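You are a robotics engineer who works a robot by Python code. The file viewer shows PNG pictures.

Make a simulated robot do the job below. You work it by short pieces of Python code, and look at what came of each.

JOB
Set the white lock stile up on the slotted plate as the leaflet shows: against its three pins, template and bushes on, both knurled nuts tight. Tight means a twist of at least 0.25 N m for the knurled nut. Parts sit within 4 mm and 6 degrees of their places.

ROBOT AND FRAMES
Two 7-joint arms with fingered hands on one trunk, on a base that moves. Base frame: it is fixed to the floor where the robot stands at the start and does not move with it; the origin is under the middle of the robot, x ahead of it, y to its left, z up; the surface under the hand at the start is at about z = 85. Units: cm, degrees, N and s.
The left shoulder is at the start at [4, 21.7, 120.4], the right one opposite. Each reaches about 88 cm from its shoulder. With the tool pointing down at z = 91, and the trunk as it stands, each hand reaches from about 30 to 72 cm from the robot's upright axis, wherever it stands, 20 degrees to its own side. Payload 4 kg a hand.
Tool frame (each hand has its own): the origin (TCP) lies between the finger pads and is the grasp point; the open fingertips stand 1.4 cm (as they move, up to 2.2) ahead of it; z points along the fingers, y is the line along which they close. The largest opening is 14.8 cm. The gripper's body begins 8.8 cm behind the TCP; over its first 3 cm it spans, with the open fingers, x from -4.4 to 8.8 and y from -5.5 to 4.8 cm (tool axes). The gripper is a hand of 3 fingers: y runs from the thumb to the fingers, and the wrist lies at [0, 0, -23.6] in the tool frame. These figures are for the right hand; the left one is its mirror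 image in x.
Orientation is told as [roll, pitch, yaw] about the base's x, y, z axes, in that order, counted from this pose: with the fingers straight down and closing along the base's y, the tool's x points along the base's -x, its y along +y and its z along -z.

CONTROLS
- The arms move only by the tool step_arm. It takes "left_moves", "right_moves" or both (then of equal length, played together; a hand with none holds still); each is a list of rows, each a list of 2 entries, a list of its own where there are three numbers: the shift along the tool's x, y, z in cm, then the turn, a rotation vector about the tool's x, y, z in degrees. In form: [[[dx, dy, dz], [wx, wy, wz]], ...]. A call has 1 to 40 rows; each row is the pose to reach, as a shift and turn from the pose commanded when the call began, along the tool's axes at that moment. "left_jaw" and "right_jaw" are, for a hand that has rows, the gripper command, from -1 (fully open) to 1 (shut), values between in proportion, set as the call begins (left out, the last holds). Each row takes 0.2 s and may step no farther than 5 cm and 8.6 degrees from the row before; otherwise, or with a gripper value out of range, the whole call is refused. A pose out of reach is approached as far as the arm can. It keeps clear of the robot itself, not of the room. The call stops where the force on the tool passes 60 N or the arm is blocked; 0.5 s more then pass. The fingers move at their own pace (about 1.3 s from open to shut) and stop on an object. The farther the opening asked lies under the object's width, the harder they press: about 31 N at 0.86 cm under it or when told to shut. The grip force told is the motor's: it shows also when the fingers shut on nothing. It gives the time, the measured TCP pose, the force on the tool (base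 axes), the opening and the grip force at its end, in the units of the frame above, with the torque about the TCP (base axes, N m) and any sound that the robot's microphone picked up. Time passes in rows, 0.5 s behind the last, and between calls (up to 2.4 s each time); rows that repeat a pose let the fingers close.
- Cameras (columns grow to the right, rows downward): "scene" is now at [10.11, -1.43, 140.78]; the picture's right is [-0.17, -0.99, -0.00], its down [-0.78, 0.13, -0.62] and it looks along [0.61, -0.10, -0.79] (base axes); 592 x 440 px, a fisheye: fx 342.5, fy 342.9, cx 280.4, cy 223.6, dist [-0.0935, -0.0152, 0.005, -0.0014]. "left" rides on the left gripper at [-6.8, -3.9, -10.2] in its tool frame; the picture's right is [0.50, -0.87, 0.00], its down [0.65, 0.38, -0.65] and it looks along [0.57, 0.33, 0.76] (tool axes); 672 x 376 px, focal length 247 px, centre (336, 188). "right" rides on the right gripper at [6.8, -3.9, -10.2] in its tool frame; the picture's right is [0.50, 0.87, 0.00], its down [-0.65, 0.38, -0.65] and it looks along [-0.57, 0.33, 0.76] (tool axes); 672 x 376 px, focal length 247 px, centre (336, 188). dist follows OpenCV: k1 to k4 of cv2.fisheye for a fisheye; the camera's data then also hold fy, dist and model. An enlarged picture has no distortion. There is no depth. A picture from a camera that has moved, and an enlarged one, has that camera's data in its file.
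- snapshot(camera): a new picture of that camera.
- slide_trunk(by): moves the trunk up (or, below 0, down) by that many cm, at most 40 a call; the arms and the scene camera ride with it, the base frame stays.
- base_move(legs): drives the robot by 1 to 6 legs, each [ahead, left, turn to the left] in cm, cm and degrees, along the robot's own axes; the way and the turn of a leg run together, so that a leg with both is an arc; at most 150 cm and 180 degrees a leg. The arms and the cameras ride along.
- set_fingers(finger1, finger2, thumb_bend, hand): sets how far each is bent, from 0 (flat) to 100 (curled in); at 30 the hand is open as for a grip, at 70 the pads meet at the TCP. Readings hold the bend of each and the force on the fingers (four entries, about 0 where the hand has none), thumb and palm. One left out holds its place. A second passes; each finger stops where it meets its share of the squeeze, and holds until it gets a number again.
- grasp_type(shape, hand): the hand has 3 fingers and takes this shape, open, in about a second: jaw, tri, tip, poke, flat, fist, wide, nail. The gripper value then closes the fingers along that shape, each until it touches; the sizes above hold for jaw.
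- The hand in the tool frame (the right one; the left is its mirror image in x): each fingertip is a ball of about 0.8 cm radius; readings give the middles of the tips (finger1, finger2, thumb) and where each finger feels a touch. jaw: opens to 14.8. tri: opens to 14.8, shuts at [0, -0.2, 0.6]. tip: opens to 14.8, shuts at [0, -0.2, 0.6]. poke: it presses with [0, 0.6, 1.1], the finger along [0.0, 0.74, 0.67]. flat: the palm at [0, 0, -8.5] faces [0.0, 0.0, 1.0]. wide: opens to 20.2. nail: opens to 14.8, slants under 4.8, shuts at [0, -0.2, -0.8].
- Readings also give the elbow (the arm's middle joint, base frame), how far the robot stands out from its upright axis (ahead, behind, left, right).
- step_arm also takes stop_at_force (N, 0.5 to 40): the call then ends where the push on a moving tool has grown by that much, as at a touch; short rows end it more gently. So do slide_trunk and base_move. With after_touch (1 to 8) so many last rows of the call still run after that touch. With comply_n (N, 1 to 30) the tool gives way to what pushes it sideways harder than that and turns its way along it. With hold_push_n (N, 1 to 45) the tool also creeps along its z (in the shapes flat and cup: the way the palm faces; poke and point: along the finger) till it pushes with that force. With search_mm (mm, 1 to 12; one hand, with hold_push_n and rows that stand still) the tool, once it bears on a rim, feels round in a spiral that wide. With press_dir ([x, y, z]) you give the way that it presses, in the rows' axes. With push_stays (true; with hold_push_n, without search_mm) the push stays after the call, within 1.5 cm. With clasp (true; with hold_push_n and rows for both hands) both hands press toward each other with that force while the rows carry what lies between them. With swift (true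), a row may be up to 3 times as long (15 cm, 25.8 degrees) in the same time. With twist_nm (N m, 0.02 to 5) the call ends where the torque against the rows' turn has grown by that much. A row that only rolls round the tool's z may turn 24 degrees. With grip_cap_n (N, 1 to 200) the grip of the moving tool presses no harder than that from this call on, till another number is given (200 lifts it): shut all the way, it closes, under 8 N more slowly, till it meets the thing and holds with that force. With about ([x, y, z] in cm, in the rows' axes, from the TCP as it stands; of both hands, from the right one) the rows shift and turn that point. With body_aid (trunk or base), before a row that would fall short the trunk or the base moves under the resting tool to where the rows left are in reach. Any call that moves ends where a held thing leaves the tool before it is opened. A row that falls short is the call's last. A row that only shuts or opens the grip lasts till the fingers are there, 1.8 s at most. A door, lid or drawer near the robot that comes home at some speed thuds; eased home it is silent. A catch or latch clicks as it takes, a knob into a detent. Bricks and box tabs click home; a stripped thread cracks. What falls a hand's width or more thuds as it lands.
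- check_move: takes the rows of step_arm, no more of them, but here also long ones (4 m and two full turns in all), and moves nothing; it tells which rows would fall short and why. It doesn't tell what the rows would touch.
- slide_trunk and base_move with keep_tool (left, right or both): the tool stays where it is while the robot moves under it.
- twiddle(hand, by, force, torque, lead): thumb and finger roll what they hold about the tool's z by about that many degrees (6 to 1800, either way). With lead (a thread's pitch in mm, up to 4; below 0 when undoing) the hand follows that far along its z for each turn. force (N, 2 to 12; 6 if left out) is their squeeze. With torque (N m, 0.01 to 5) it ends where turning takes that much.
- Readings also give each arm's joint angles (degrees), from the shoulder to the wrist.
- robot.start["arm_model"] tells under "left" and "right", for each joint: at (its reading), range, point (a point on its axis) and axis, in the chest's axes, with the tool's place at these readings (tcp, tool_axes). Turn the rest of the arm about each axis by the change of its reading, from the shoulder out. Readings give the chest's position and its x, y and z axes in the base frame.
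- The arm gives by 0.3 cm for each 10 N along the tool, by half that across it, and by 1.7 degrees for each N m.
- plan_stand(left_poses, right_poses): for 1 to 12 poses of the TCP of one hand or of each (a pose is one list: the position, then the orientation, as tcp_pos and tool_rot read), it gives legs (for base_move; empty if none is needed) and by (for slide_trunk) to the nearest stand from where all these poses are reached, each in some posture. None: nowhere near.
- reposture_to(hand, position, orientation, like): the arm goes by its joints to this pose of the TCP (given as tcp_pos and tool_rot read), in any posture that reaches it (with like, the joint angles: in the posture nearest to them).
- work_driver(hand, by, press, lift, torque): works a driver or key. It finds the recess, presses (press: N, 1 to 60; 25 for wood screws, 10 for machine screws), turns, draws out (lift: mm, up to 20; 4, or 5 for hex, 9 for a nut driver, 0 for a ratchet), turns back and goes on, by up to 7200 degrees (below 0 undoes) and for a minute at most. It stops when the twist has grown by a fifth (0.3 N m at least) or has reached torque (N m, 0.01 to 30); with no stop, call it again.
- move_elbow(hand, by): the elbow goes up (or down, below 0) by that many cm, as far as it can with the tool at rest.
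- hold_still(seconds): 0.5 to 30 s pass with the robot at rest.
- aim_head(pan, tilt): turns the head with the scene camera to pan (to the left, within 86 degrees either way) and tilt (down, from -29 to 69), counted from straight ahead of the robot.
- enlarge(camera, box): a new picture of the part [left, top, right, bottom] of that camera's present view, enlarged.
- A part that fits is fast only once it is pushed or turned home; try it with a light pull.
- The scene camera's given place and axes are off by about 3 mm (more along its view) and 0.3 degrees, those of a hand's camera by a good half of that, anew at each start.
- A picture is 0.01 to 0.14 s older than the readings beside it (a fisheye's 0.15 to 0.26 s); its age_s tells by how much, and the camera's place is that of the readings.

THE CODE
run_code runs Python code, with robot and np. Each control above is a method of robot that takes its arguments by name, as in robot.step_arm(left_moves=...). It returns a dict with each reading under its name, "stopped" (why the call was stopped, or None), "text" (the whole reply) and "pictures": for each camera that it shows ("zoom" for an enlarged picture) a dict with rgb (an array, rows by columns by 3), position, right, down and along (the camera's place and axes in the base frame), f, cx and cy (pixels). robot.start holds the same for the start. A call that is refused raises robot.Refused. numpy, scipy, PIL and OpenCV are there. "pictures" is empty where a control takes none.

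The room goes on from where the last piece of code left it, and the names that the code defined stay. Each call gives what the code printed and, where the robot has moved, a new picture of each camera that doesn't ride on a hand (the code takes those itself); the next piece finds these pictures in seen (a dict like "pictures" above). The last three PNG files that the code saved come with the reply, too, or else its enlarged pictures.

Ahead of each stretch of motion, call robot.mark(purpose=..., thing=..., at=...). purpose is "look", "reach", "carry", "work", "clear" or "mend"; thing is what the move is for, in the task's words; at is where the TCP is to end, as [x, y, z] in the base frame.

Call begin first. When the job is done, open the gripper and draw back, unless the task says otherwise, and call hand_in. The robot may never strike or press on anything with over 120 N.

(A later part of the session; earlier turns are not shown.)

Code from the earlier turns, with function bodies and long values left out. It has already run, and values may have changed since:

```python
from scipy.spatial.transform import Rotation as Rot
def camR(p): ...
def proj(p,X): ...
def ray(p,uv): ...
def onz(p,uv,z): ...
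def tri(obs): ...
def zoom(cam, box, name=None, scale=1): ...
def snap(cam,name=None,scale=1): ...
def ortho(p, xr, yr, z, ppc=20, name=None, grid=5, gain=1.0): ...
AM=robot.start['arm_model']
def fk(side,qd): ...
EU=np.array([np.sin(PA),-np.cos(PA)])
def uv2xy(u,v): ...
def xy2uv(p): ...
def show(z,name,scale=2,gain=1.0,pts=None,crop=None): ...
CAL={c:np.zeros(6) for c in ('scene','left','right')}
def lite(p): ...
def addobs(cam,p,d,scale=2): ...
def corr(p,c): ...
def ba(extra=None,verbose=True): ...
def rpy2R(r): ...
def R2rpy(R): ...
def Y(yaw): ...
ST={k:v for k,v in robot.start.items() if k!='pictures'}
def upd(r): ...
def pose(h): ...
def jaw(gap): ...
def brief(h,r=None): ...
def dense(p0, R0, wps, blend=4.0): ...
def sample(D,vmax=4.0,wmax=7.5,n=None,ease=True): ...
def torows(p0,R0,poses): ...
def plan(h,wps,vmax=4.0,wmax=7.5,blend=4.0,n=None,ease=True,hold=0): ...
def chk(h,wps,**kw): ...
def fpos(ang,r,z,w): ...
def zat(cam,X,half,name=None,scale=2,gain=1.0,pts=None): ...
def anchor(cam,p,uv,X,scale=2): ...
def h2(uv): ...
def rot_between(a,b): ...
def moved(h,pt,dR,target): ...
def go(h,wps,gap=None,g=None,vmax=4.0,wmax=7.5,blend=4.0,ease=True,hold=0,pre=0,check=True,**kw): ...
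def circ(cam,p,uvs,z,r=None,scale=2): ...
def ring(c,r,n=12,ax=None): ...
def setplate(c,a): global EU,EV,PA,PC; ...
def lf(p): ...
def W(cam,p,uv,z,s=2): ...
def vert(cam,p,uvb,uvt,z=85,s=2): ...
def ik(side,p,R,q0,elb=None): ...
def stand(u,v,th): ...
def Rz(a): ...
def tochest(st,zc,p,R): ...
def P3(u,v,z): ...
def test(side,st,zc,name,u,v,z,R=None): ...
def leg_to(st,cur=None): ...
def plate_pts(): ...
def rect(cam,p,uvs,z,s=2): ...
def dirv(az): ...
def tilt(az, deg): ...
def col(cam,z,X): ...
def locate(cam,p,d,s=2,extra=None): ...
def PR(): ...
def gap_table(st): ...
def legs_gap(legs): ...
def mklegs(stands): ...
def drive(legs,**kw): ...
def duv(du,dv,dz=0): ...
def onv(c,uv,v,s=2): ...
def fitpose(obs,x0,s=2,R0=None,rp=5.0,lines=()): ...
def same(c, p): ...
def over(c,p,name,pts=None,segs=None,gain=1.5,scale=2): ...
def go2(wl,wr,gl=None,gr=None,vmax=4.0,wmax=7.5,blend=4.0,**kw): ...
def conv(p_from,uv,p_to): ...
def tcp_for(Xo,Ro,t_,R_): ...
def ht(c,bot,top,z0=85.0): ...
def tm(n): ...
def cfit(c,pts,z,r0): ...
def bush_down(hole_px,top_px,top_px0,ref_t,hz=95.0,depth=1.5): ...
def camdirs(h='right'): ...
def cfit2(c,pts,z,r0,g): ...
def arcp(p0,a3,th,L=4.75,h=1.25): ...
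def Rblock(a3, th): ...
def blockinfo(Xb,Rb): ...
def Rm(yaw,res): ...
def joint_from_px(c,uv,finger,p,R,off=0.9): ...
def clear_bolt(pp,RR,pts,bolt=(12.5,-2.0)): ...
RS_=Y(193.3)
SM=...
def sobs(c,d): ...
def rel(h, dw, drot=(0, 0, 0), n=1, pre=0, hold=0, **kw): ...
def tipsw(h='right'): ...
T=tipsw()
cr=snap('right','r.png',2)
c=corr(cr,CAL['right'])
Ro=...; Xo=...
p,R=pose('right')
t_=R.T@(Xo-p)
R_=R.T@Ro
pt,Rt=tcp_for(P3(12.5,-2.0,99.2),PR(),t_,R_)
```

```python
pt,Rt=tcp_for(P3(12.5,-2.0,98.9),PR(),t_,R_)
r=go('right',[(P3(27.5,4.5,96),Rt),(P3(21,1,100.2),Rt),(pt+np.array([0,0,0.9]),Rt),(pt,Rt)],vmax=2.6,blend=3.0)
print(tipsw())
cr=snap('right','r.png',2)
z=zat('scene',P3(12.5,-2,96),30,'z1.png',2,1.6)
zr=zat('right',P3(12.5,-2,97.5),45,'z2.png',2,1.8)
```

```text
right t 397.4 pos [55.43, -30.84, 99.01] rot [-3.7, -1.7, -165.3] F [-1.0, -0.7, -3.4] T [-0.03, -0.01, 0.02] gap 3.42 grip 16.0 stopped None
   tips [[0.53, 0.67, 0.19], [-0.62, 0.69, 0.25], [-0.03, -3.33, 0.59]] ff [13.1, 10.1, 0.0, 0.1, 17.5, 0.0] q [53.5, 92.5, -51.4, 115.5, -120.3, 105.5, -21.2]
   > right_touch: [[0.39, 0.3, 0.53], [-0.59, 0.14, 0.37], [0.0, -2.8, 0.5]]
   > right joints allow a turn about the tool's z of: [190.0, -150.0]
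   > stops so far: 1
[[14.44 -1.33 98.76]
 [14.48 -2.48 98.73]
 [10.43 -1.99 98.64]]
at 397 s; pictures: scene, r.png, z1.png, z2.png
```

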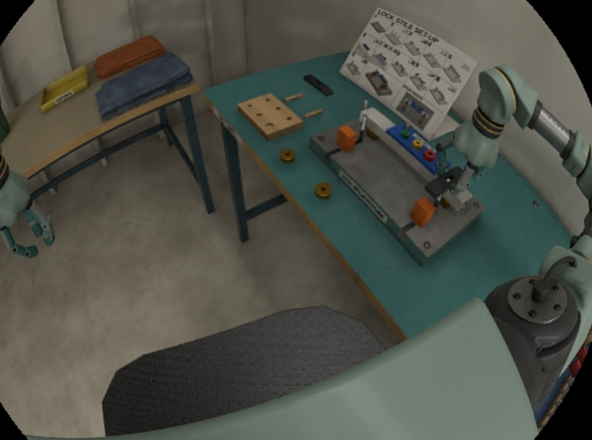

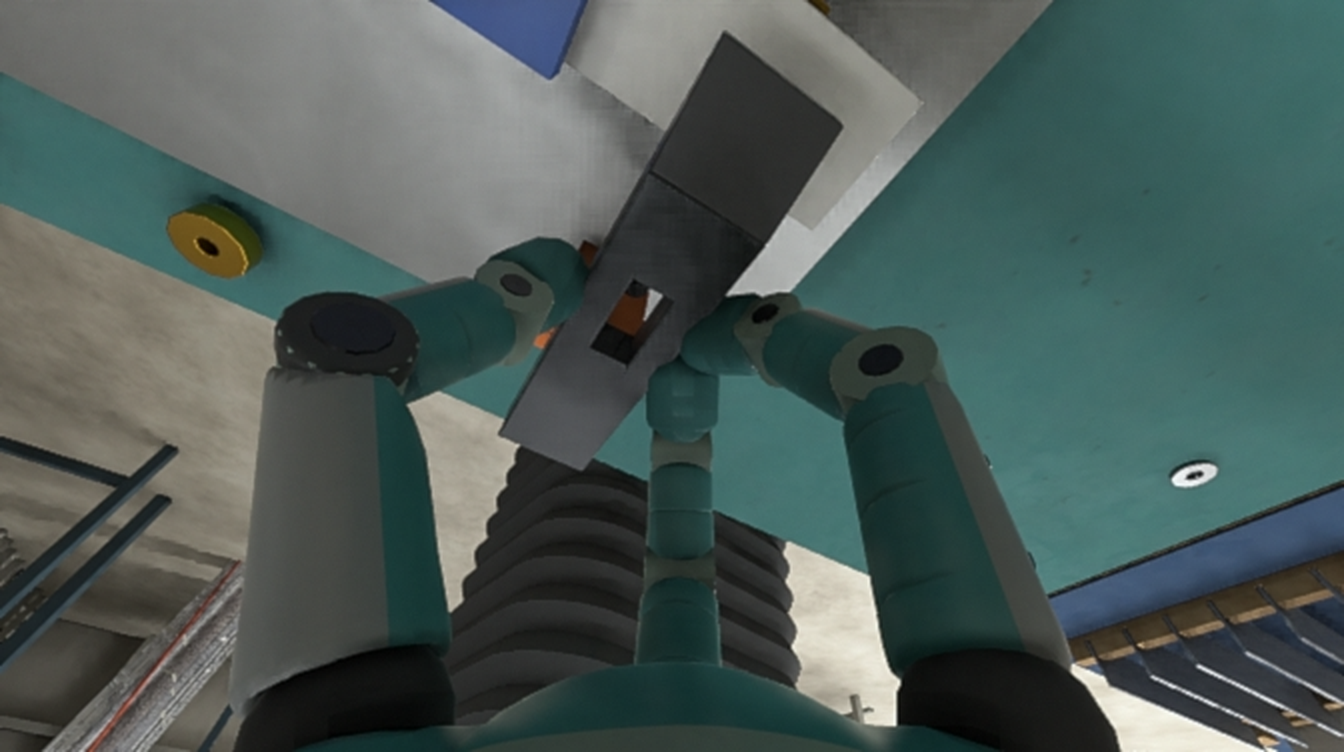

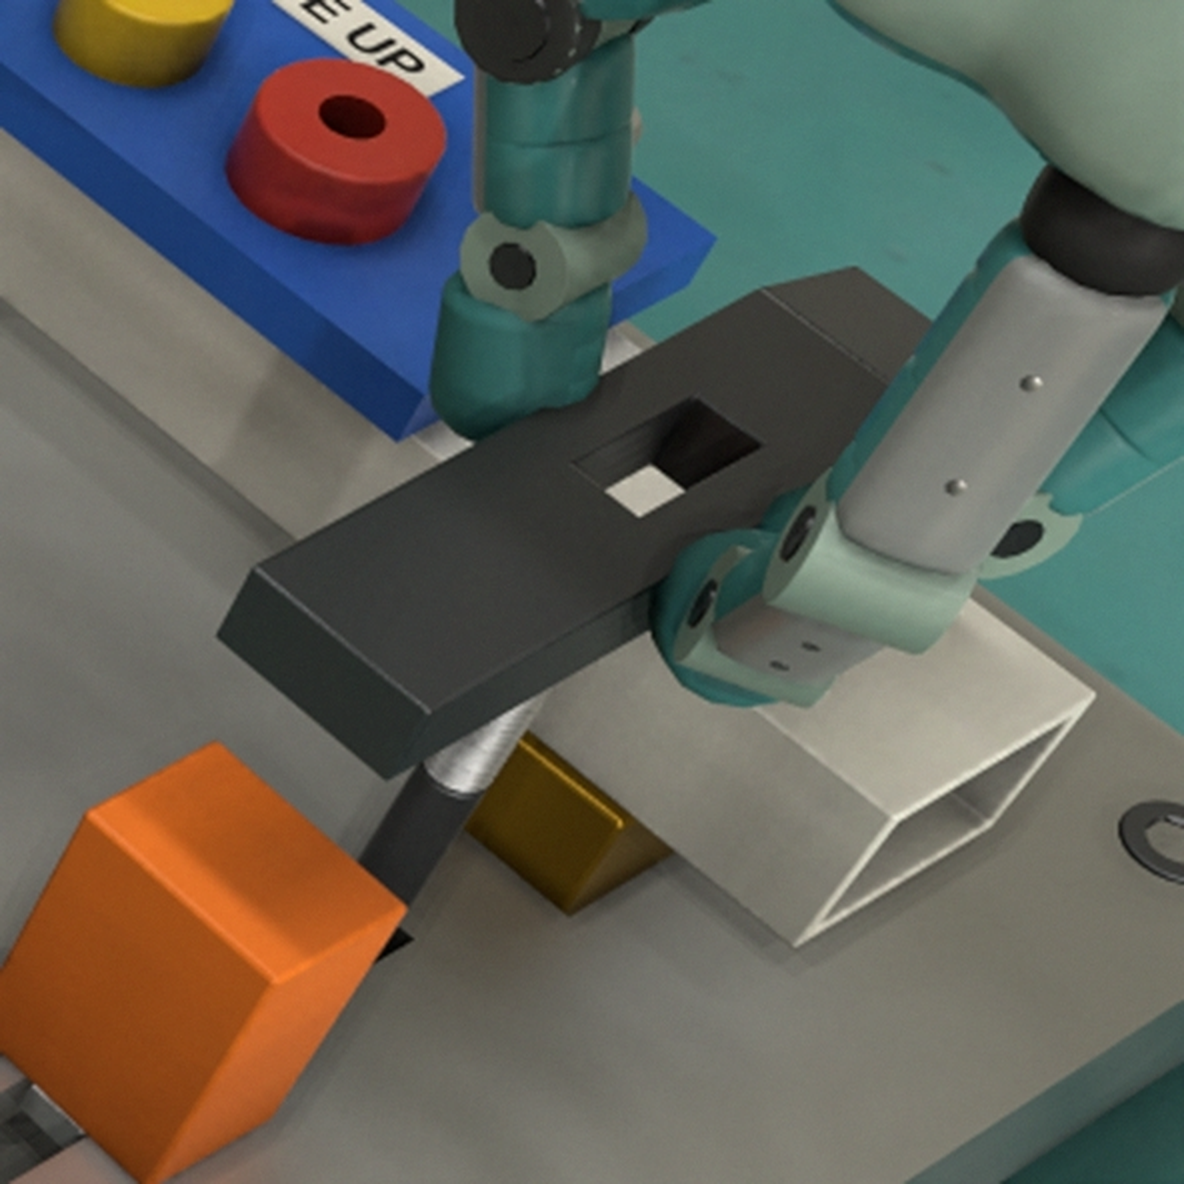

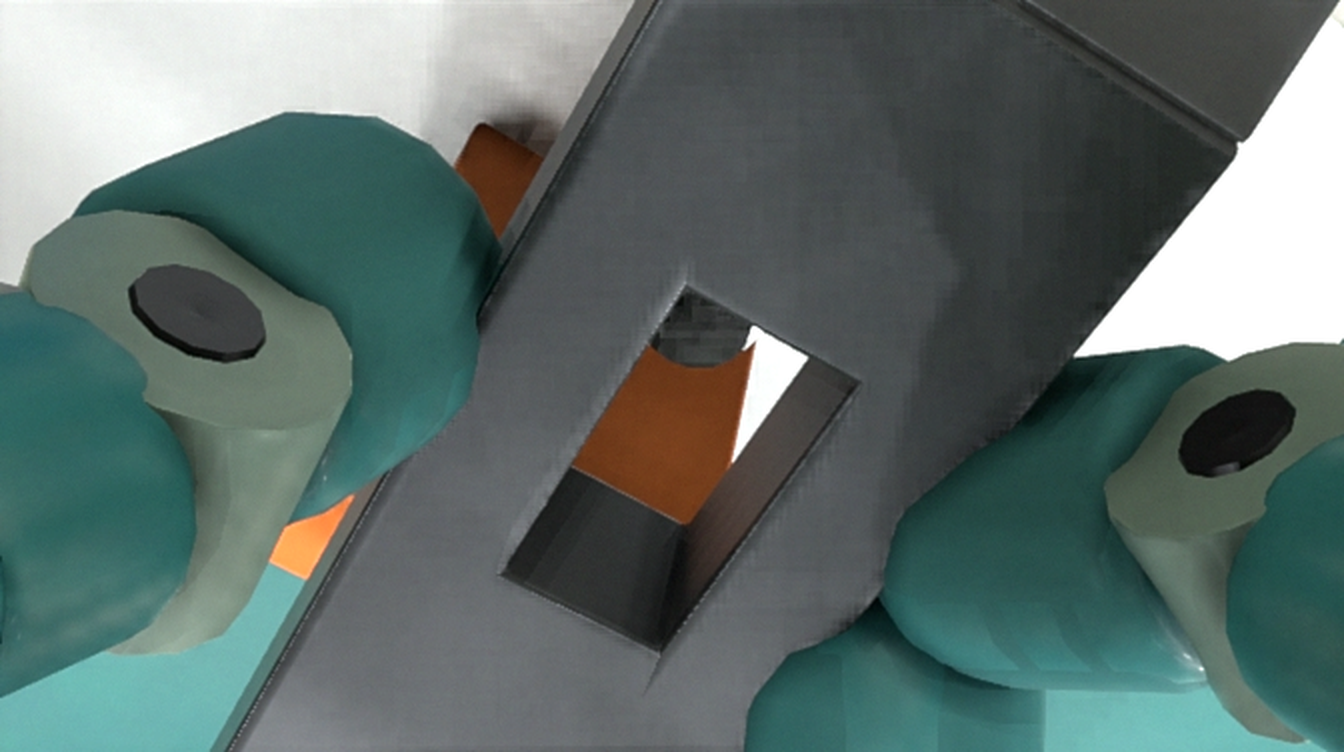

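```python
SM.update(HLb=(-1.5,-6.2,-1.4),HRb=(1.5,-6.2,-1.4),s1b=(-0.56,-1.22,-1.4),s4b=(0.56,-1.22,-1.4))
cz=corr(z,CAL['scene']); ch=corr(cr,CAL['right']); chz=corr(zr,CAL['right'])
oS=sobs(cz,dict(HL=(257,569),HR=(429,711),HLb=(218,635),HRb=(388,778),TL=(765,288),NL=(857,266),s1=(572,463),s2=(695,397),s3=(763,445),s4=(639,517)))
oH=sobs(ch,dict(NL=(725,31),NR=(843,125),TL=(650,172),TR=(764,244),HL=(499,434),HR=(583,470)))+sobs(chz,dict(s2=(686,285),s3=(860,381),s4=(660,654),s1=(500,573),s4b=(686,524)))
X1,R1=fitpose(oS,P3(12.5,-2,99)); X2,R2=fitpose(oH,P3(12.5,-2,99)); X3,R3=fitpose(oS+oH,P3(12.5,-2,99))
print('bolt scene',W('scene',z,(584,568),96.72),'hand',W('right',zr,(702,320),96.72),W('right',zr,(702,320),96.55))
print('stile corner',W('scene',z,(893,819),94.0),W('scene',z,(1096,694),94.0),'hand',W('right',cr,(923,104),94.0),W('right',cr,(923,104),93.8))
print('templ corner',W('scene',z,(422,386),95.0),W('scene',z,(401,440),94.0),'hand',W('right',cr,(551,78),95.0),W('right',cr,(551,78),94.8))
print('heel',[W('scene',z,q,94.0) for q in [(218,743),(406,907),(277,980),(90,815)]])
```

```text
fit uv [12.018 -0.471] z 98.05 rot(u,v,z) [ 1.51  0.01 -0.77] res [0.03 0.   0.02 0.02 0.03 0.01 0.02 0.03 0.01 0.02]
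  fit uv [12.554 -1.817] z 98.87 rot(u,v,z) [ 0.58  0.44 -0.18] res [0.05 0.03 0.05 0.06 0.03 0.   0.02 0.04 0.04 0.04 0.03]
  fit uv [12.491 -1.691] z 99.09 rot(u,v,z) [ 0.62  0.41 -0.34] res [0.04 0.08 0.07 0.12 0.02 0.01 0.04 0.05 0.05 0.03 0.09 0.11 0.11 0.1  0.15 0.1  0.02 0.04 0.04 0.02 0.02]
bolt scene [12.3  -1.62 96.72] hand [12.54 -1.98 96.72] [12.57 -2.08 96.55]
stile corner [16.73  1.29 94.  ] [16.74  5.69 94.  ] hand [16.75  5.58 94.  ] [16.83  5.58 93.8 ]
templ corner [ 7.85  1.18 95.  ] [ 7.99  1.16 94.  ] hand [ 8.1  1.1 95. ] [ 8.07  1.04 94.8 ]
heel [array([10.76, -5.68, 94.  ]), array([14.23, -5.73, 94.  ]), array([14.19, -8.21, 94.  ]), array([10.75, -8.21, 94.  ])]
at 397 s; pictures: none, as the robot has not moved
```

```python
dR=Rot.from_rotvec(np.radians(PR()@np.array([-0.6,-0.4,0.25]))).as_matrix()
p1,R1=moved('right',X2,dR,X2+PR()@np.array([-0.01,-0.18,-0.45]))
p2=p1+np.array([0,0,-3.3])
r=go('right',[(p1,R1),(p2,R1)],vmax=0.45,blend=0.2,stop_at_force=2.2)
print(tipsw())
cr=snap('right','r.png',2)
z=zat('scene',P3(12.5,-2,95),30,'z1.png',2,1.6)
zr=zat('right',P3(12.5,-2,96),45,'z2.png',2,1.5)
```

```text
right t 400.2 pos [55.24, -31.04, 95.33] rot [-3.3, -2.1, -165.4] F [-0.7, -0.8, -2.1] T [-0.03, -0.01, 0.02] gap 3.46 grip 16.0 stopped None
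   tips [[0.53, 0.67, 0.19], [-0.62, 0.69, 0.25], [-0.03, -3.33, 0.59]] ff [12.9, 9.8, 0.1, 0.0, 18.4, 0.0] q [50.0, 92.0, -54.8, 115.3, -119.5, 97.6, -17.4]
   > right_touch: [[0.47, 0.18, 0.52], [-0.62, 0.21, 0.39], [0.0, -2.86, 0.5]]
   > right joints allow a turn about the tool's z of: [190.0, -150.0]
   > stops so far: 1
[[14.59 -1.56 95.08]
 [14.63 -2.71 95.06]
 [10.59 -2.22 94.93]]
at 400 s; pictures: scene, r.png, z1.png, z2.png
```

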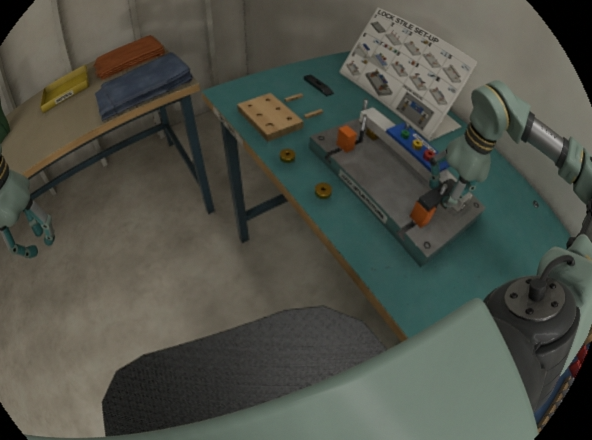

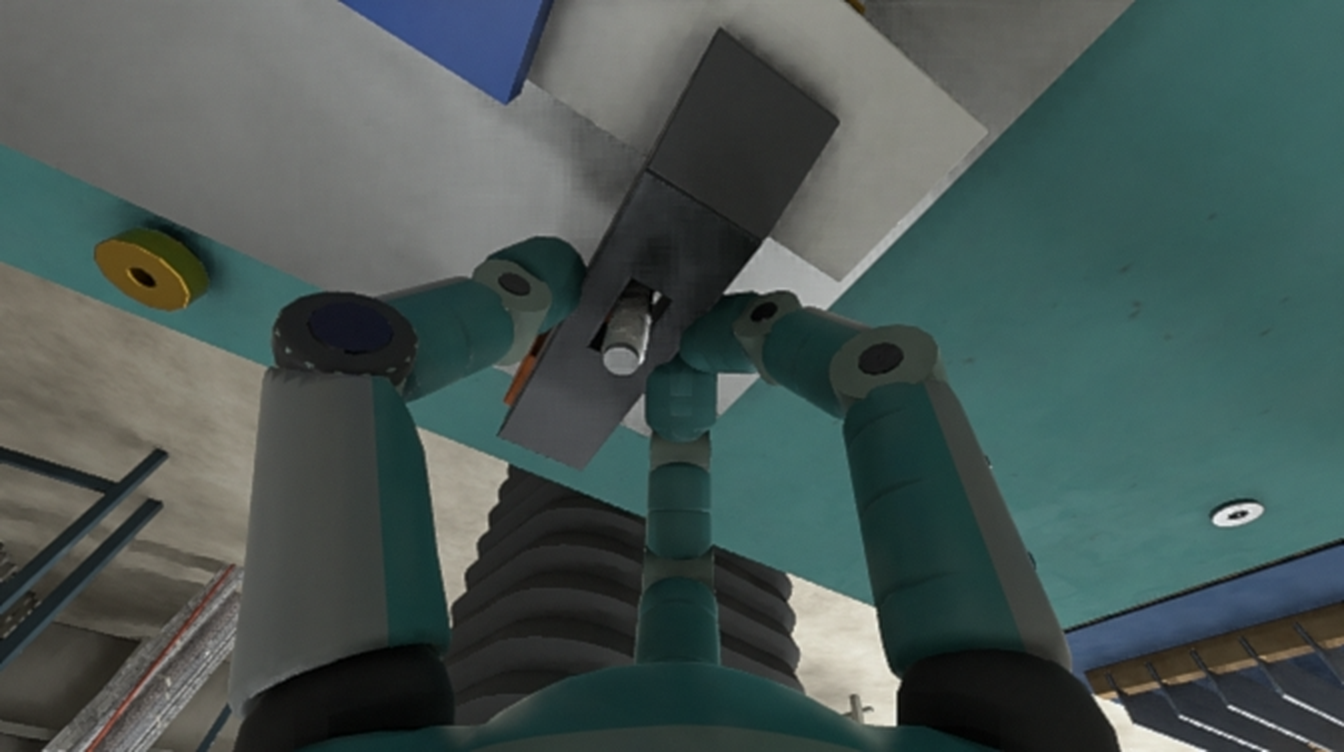

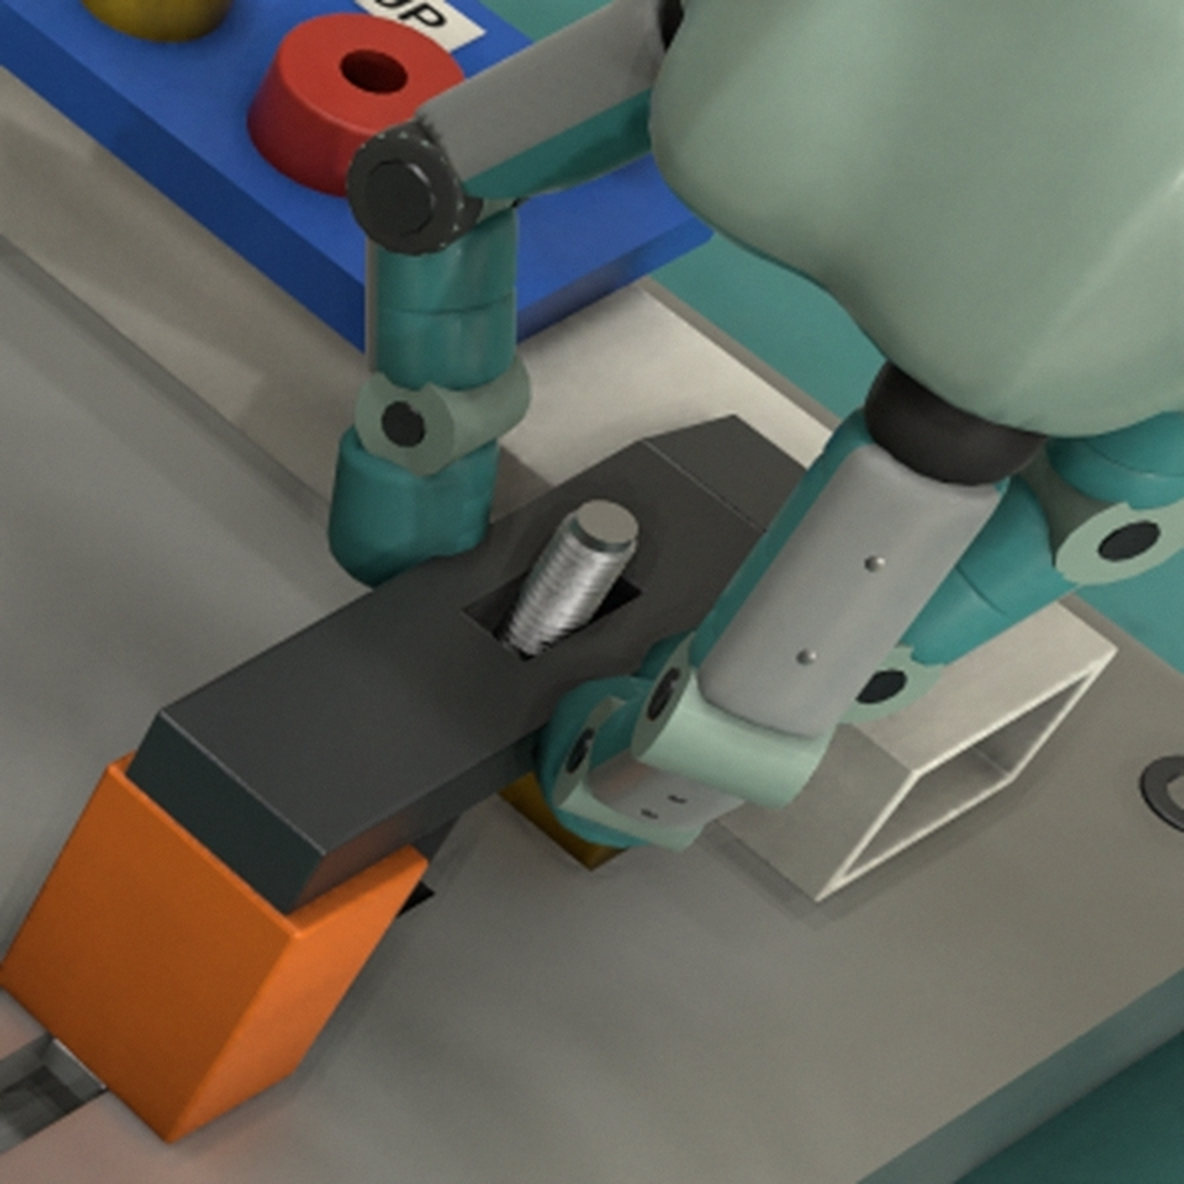

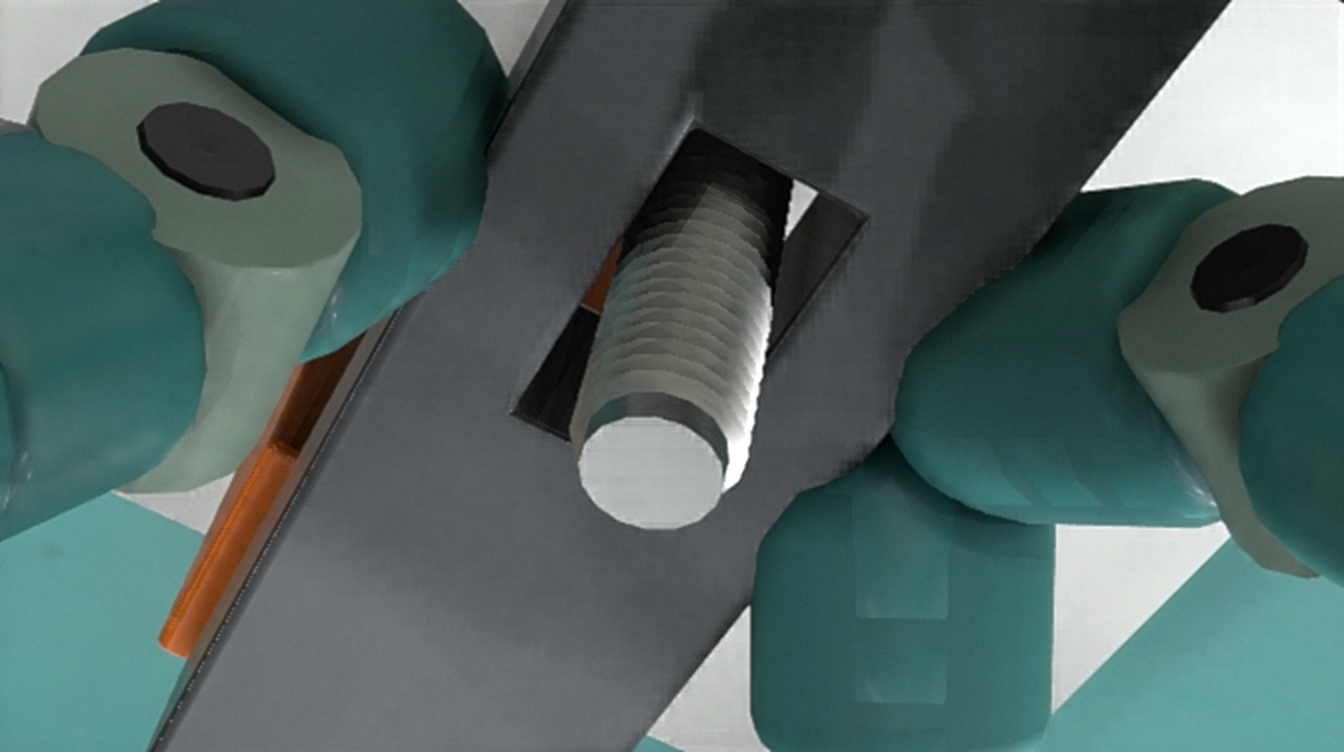

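```python
r=rel('right',(0,0,-0.12),n=1)
robot.mark(purpose='clear',thing='strap',at=[round(float(x),1) for x in P3(13,-2.5,103)])
p,R=pose('right')
def rows_w(h,lst):
    p,R=pose(h); return [[(R.T@(PR()@np.array(d,float))).round(4).tolist(),(R.T@(PR()@np.array(w,float))).round(4).tolist()] for d,w in lst]
lst=[((0,0,0),(0,0,0)),((-0.15,0,0.1),(0,0,0)),((-0.35,0,0.45),(0,0,0)),((-0.4,0,1.2),(0,0,0)),((-0.45,0,2.6),(0,0,0)),((-0.5,-0.2,4.6),(0,-0.5,0)),((-0.6,-0.4,6.6),(0.5,-1.5,0)),((-0.7,-0.5,7.8),(1,-2.5,0))]
r=upd(robot.step_arm(right_moves=rows_w('right',lst),right_jaw=jaw(5.0))); brief('right',r)
cr=snap('right','r.png',2)
z=zat('scene',P3(12.5,-2,95),30,'z1.png',2,1.6)
```

```text
right t 400.6 pos [55.24, -31.02, 95.32] rot [-3.3, -2.1, -165.4] F [0.6, -0.6, 0.4] T [-0.04, -0.01, -0.01] gap 3.46 grip 15.9 stopped None
   tips [[0.53, 0.67, 0.19], [-0.62, 0.69, 0.25], [-0.03, -3.33, 0.59]] ff [13.7, 10.0, 0.0, 0.0, 18.6, 0.0] q [50.0, 91.9, -54.8, 115.3, -119.5, 97.6, -17.5]
   > right_touch: [[0.42, 0.12, 0.54], [-0.62, 0.23, 0.4], [0.01, -2.92, 0.52]]
   > right joints allow a turn about the tool's z of: [190.0, -150.0]
   > stops so far: 1
   uv [13.925 -2.093]
right t 403.8 pos [54.38, -30.31, 103.08] rot [-1.0, -1.5, -165.3] F [0.1, 0.0, -0.1] T [0.02, 0.02, 0.02] gap 5.06 grip 0.0 stopped None
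   tips [[2.87, 1.73, 0.62], [-2.84, 1.7, 0.6], [-0.03, -3.33, 0.59]] ff [0.0, 0.1, 0.1, 0.0, 0.0, 0.1] q [58.5, 87.1, -45.5, 113.6, -129.6, 126.1, -29.5]
   > right joints allow a turn about the tool's z of: [200.0, -140.0]
   > stops so far: 1
at 404 s; pictures: scene, r.png, z1.png
```

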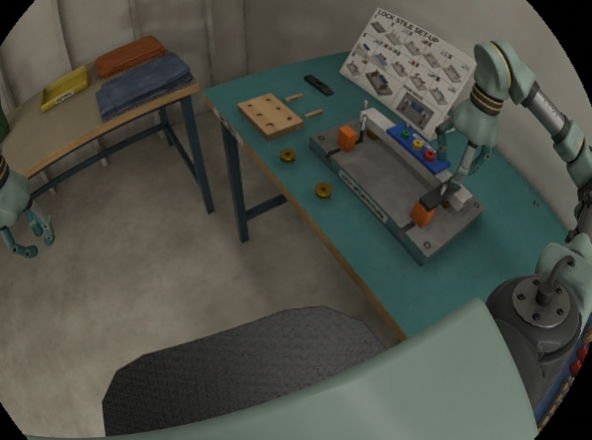

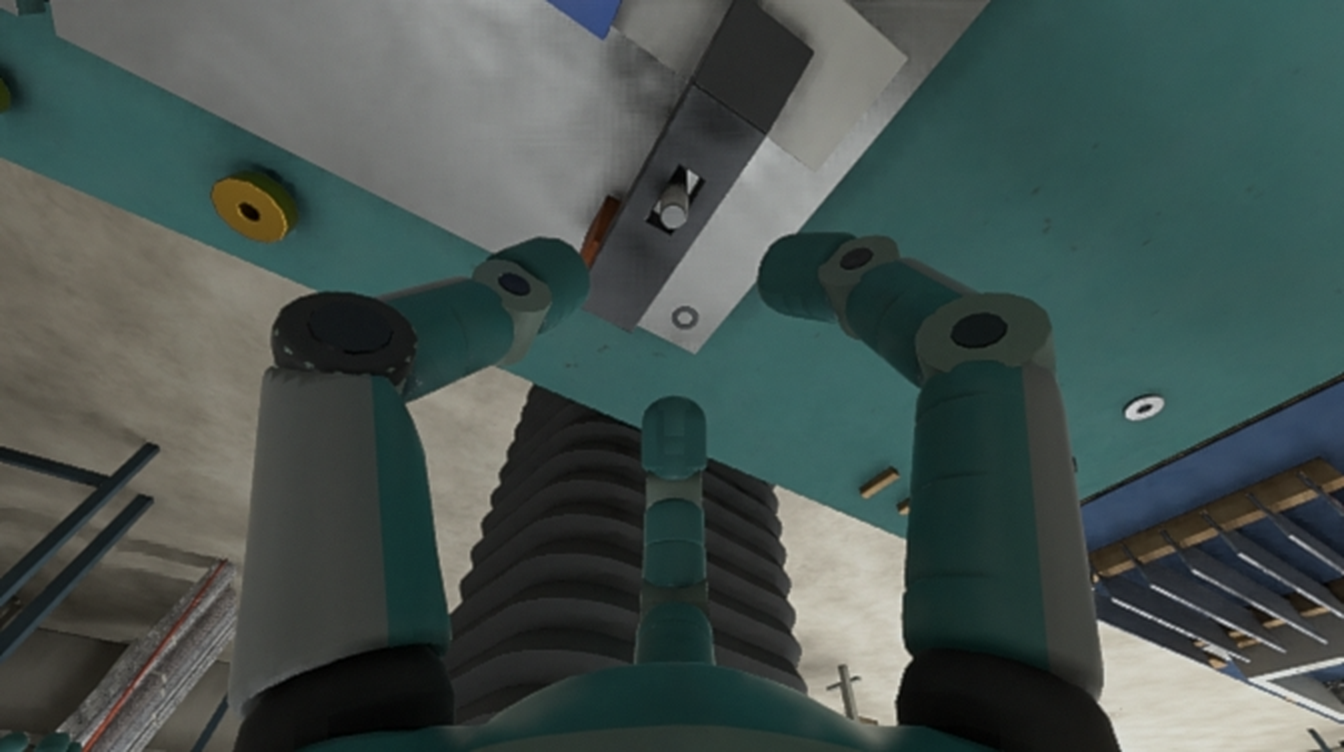

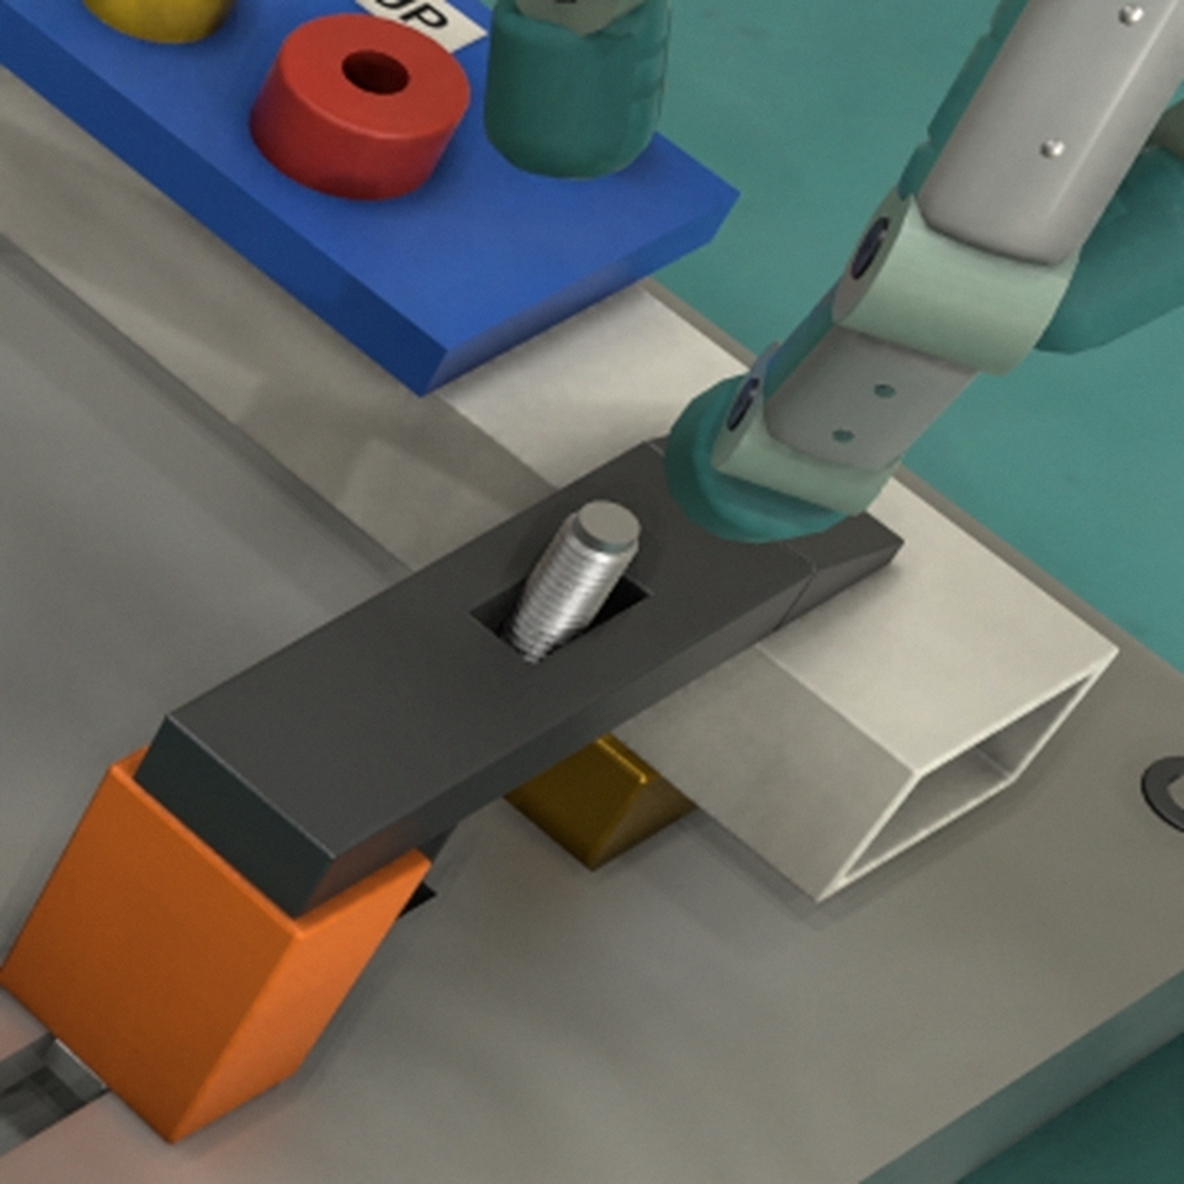

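```python
cz=corr(z,CAL['scene'])
for n,q in dict(HL=(170,717),HR=(333,857),TR=(814,567),s1=(470,612),s3=(651,594)).items(): print(n,W('scene',z,q,95.4))
print(ST['right_elbow'],xy2uv(ST['right_elbow']),xy2uv(ST['left_tcp_pos']),ST['left_tcp_pos'])
zs=zat('scene',P3(-43.2,8.4,86),22,'z1.png',2,1.8)
for st in [(6,-48),(7,-47),(4,-50)]:
    s=stand(*st,80)
    test('right',s,121.4,'strapL',-43.2,7.5,86.5,Y(103)); test('right',s,121.4,'boltL',-11.3,-2,97,Y(193))
s=stand(33,-45,80)
test('right',s,121.4,'boltL',-11.3,-2,97,Y(193))
print([j['range'] for j in robot.start['arm_model']['right']['joints']] if 'joints' in robot.start['arm_model']['right'] else robot.start['arm_model']['right'].keys())
```

```text
HL [11.06 -8.14 95.4 ]
HR [13.96 -8.12 95.4 ]
TR [13.87  1.65 95.4 ]
s1 [11.9  -3.13 95.4 ]
s3 [13.01 -0.71 95.4 ]
[65.78, -56.02, 120.56] [40.68   2.409] [-11.749 -74.353] [-20.99, -22.67, 104.13]
strapL chest [ 57. -46. -35.] q [  77.   47.  -89.   53. -120.   94.   58.] err 0.0
boltL chest [ 24. -42. -24.] q [  92.   98.  -94.  139. -126.  109.   -4.] err 0.0
strapL chest [ 58. -45. -35.] q [  78.   45.  -89.   52. -120.   94.   59.] err 0.0
boltL chest [ 25. -41. -24.] q [  93.   96.  -95.  139. -126.  108.   -1.] err 0.0
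strapL chest [ 56. -48. -35.] q [  77.   51.  -88.   56. -121.   94.   57.] err 0.0
boltL chest [ 23. -45. -24.] q [  91.  103.  -93.  138. -126.  109.  -10.] err 0.0
boltL chest [ 50. -35. -24.] q [  89.   55.  -90.   94. -125.  109.   -6.] err 0.0
dict_keys(['at', 'range', 'point', 'axis', 'slides', 'tcp', 'tool_axes'])
at 404 s; pictures: z1.png
```

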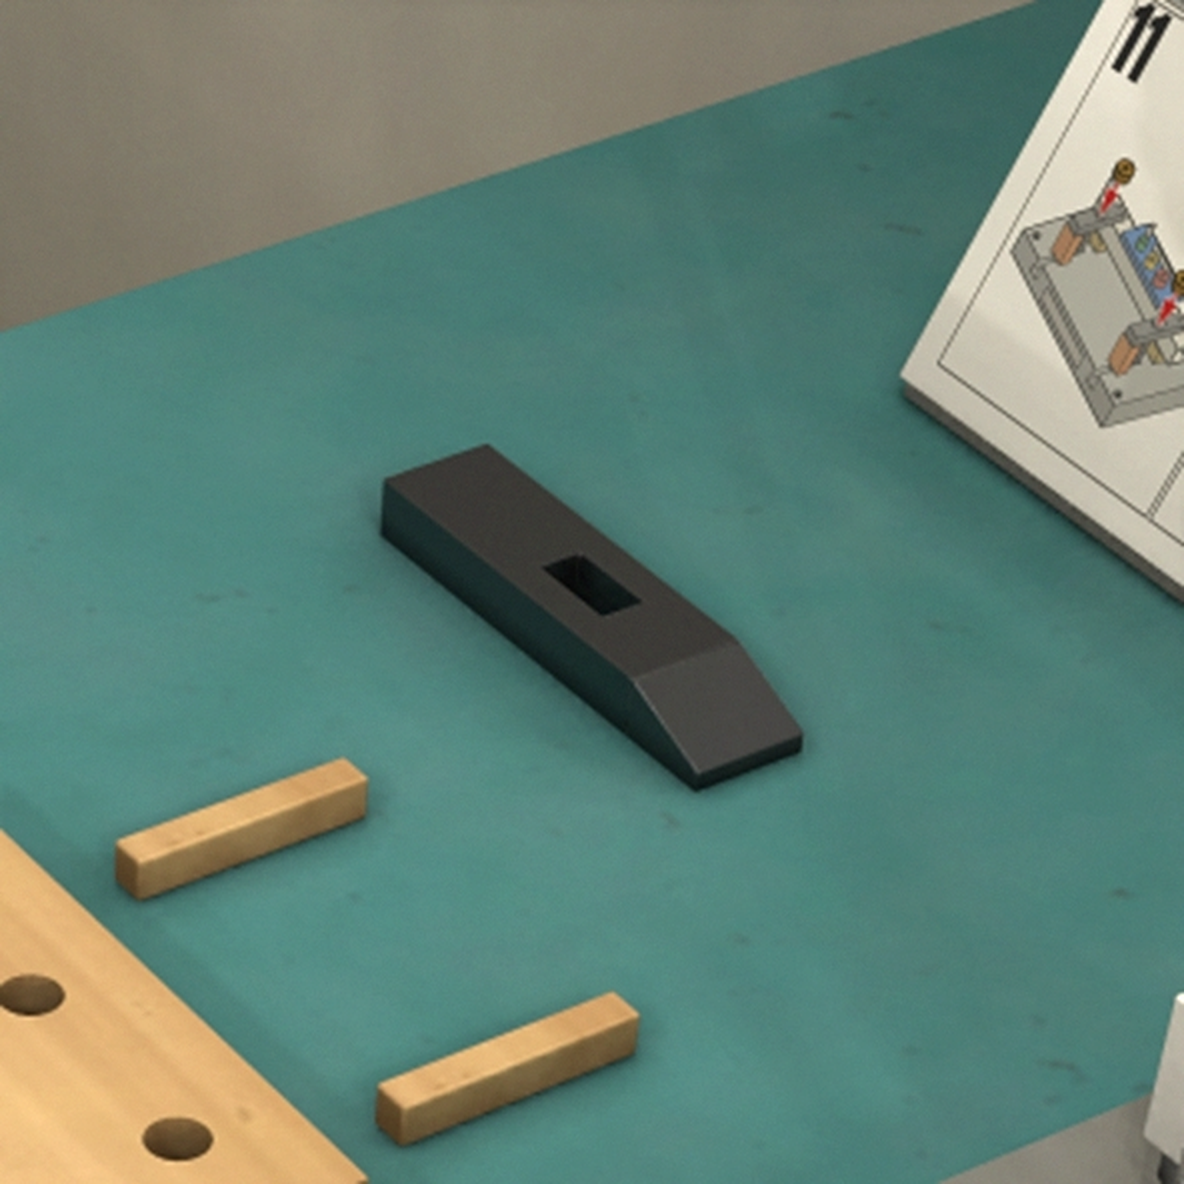

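```python
for n,q in dict(HL=(487,444),HR=(385,480),TL=(735,642),TR=(636,681),s1=(582,554),s3=(604,615)).items(): print(n,W('scene',zs,q,86.4))
print(AM['right']['range'])
robot.mark(purpose='reach',thing='second strap',at=[round(float(x),1) for x in P3(-43.4,7.5,86.6)])
r=drive(mklegs([stand(5,-47.5,80)]))
cs=snap('scene','s.png',2)
zs=zat('scene',P3(-43.2,8.4,86),24,'z1.png',2,1.8)
```

```text
HL [-49.99  10.3   86.4 ]
HR [-49.94   7.36  86.4 ]
TL [-40.21  10.2   86.4 ]
TR [-40.12   7.39  86.4 ]
s1 [-44.95   9.41  86.4 ]
s3 [-42.64   8.35  86.4 ]
[[-66.0, 170.0], [-23.0, 147.0], [-147.0, 147.0], [2.0, 144.0], [-164.0, 164.0], [-164.0, 164.0], [-172.0, 172.0]]
[[34.75, -2.72, 0.11]] ([(np.float64(4.1), np.float64(4.1))], array([  5.003, -47.506]), np.float64(80.00145299245897))
right t 407.0 pos [55.17, 4.86, 102.98] rot [-0.9, -1.5, -165.2] F [-0.2, 0.0, -1.4] T [0.0, -0.03, 0.01] gap 5.06 grip 0.0 stopped None
   tips [[2.87, 1.73, 0.62], [-2.84, 1.7, 0.6], [-0.03, -3.33, 0.59]] ff [0.1, 0.0, 0.0, 0.0, 0.1, 0.0] q [58.5, 87.0, -45.6, 113.5, -129.7, 126.2, -29.6]
   > stops so far: 1
[8.95, -33.18, 93.5] [  5.371 -47.637] th 80.2 gap 4.3 R [-21.008   6.099] L [-45.65  -65.625]
at 407 s; pictures: scene, s.png, z1.png
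```

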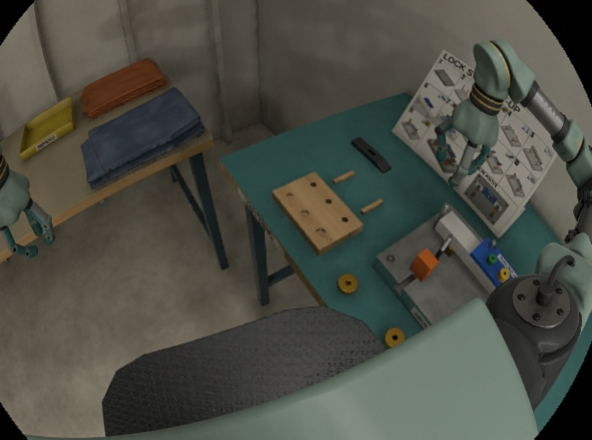

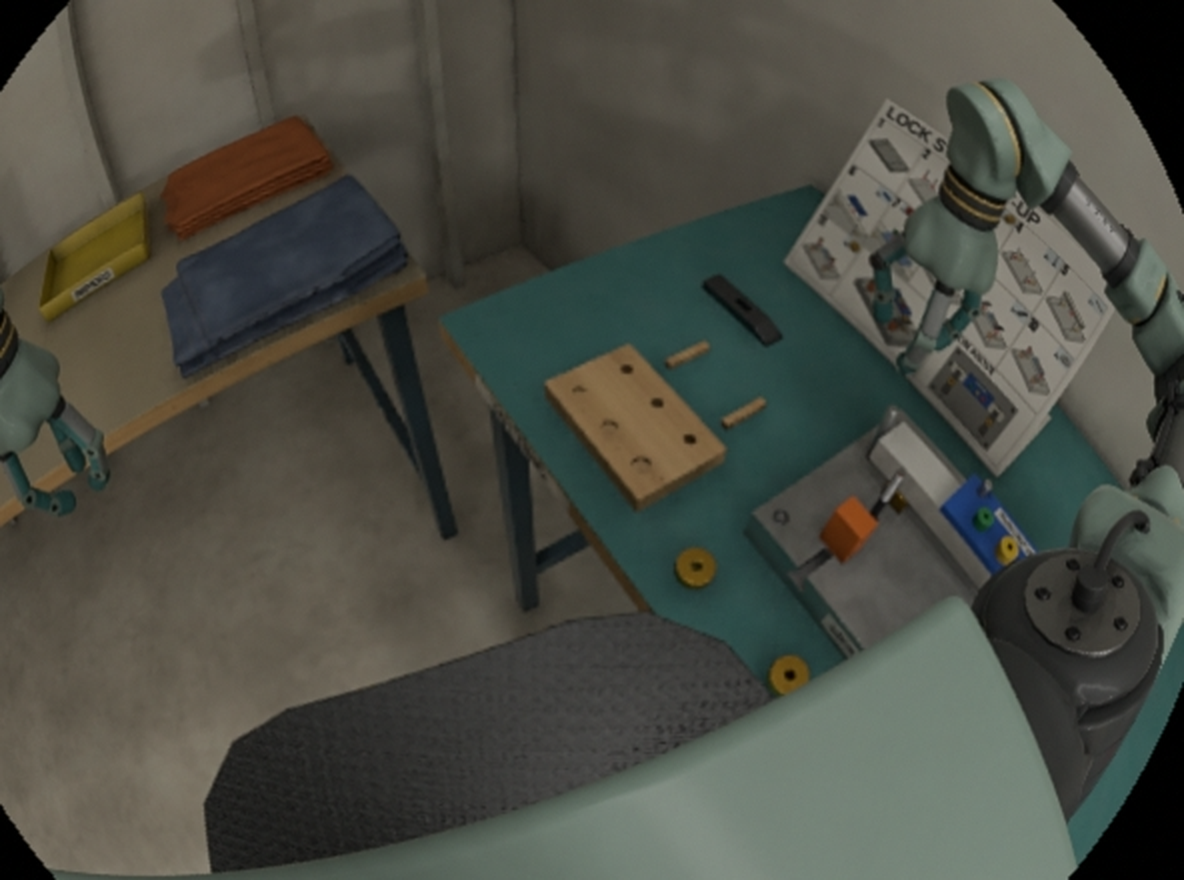

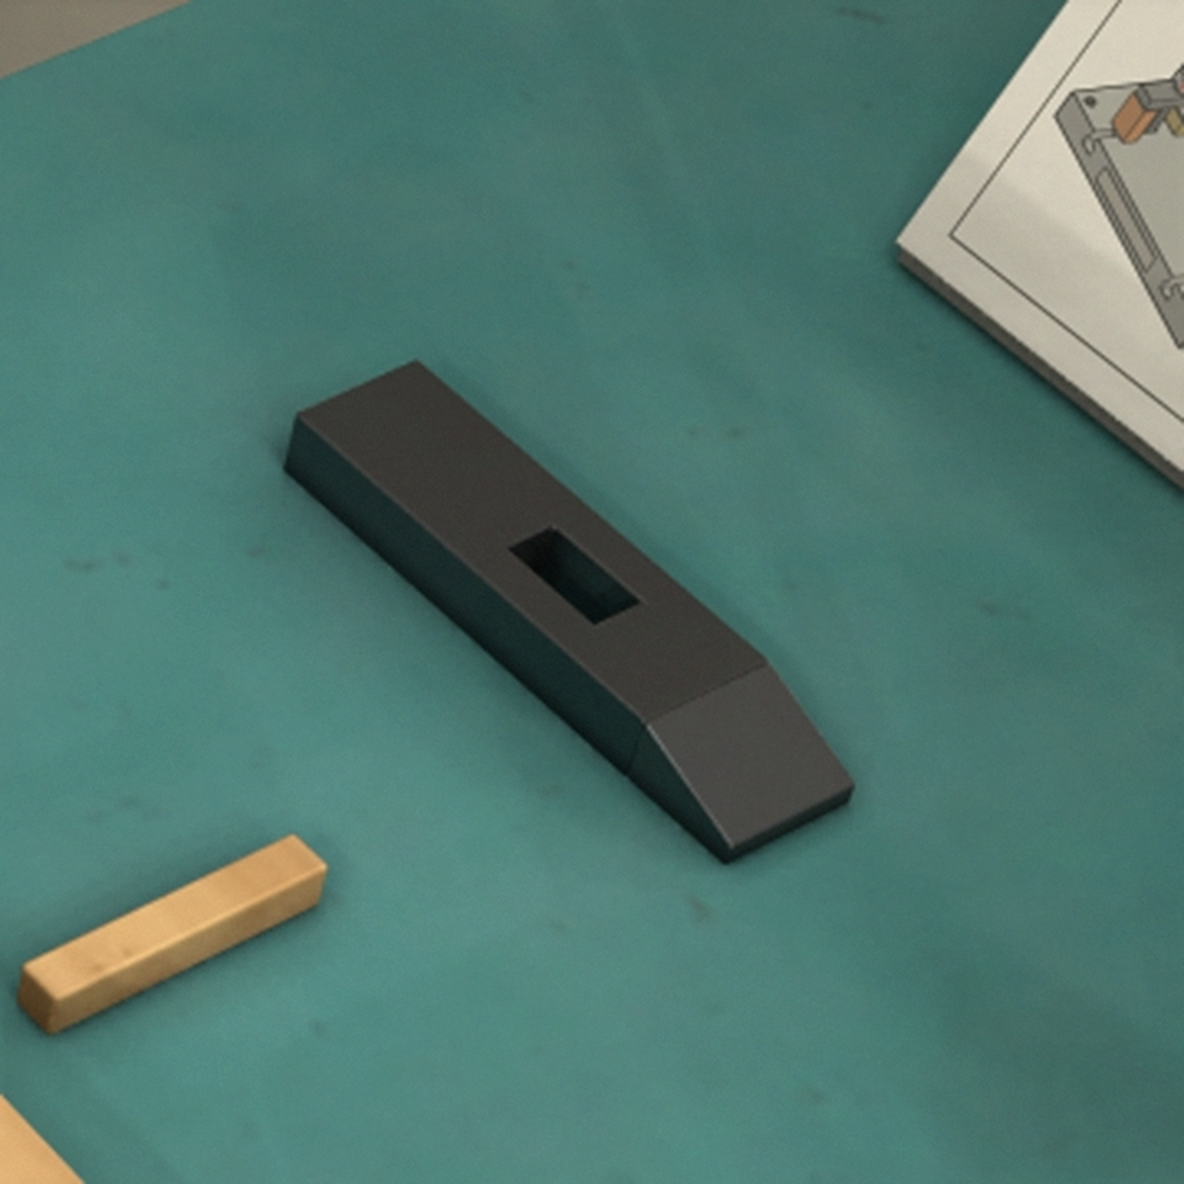

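```python
Wd={n:W('scene',zs,q,86.4) for n,q in dict(HL=(416,360),HR=(299,413),TL=(765,662),TR=(646,723),s1=(554,526),s4=(509,548),s3=(595,624),s2=(640,601)).items()}
print(Wd); cS=np.mean([Wd[k] for k in ('s1','s2','s3','s4')],0); a=(Wd['TL']+Wd['TR']-Wd['HL']-Wd['HR']); ang=np.degrees(np.arctan2(a[1],a[0])); print(cS,ang)
print('stick',W('scene',zs,(327,868),86),'leaflet',W('scene',zs,(899,260),85))
RL_=Rot.from_rotvec(np.radians(2.5)*np.array([*EU[:2],0])).as_matrix()@Y(103.3+ang)
print((PR().T@RL_).round(2))
r=go('right',[(P3(-34,7.5,101),Y(135)),(P3(cS[0]-0.3,cS[1]-1.0,95),RL_),(P3(cS[0]-0.3,cS[1]-1.0,90.3),RL_)],gap=5.8,vmax=3.0,wmax=7.5)
cr=snap('right','r.png',2)
```

```text
{'HL': array([-50.  ,  10.22,  86.4 ]), 'HR': array([-49.97,   7.35,  86.4 ]), 'TL': array([-40.27,  10.18,  86.4 ]), 'TR': array([-40.21,   7.3 ,  86.4 ]), 's1': array([-45.03,   9.35,  86.4 ]), 's4': array([-45.01,   8.25,  86.4 ]), 's3': array([-42.63,   8.24,  86.4 ]), 's2': array([-42.67,   9.34,  86.4 ])}
[-43.835   8.795  86.4  ] -0.2645758596207883
stick [-40.68   0.5   86.  ] leaflet [-48.46  21.77  85.  ]
[[ 1.   -0.   -0.  ]
 [-0.   -1.    0.04]
 [-0.   -0.04 -1.  ]]
right t 410.6 pos [51.49, 27.62, 90.32] rot [-2.8, 0.1, 103.0] F [-0.3, 0.3, 0.1] T [0.03, 0.0, 0.02] gap 5.88 grip 0.1 stopped None
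   tips [[3.17, 1.9, 0.56], [-3.18, 1.92, 0.65], [-0.02, -3.74, 0.56]] ff [0.0, 0.1, 0.1, 0.0, 0.0, 0.0] q [73.3, 48.7, -69.7, 62.3, -142.3, 111.6, 55.3]
   > right joints allow a turn about the tool's z of: [130.0, -230.0]
   > stops so far: 1
at 411 s; pictures: scene, r.png
```

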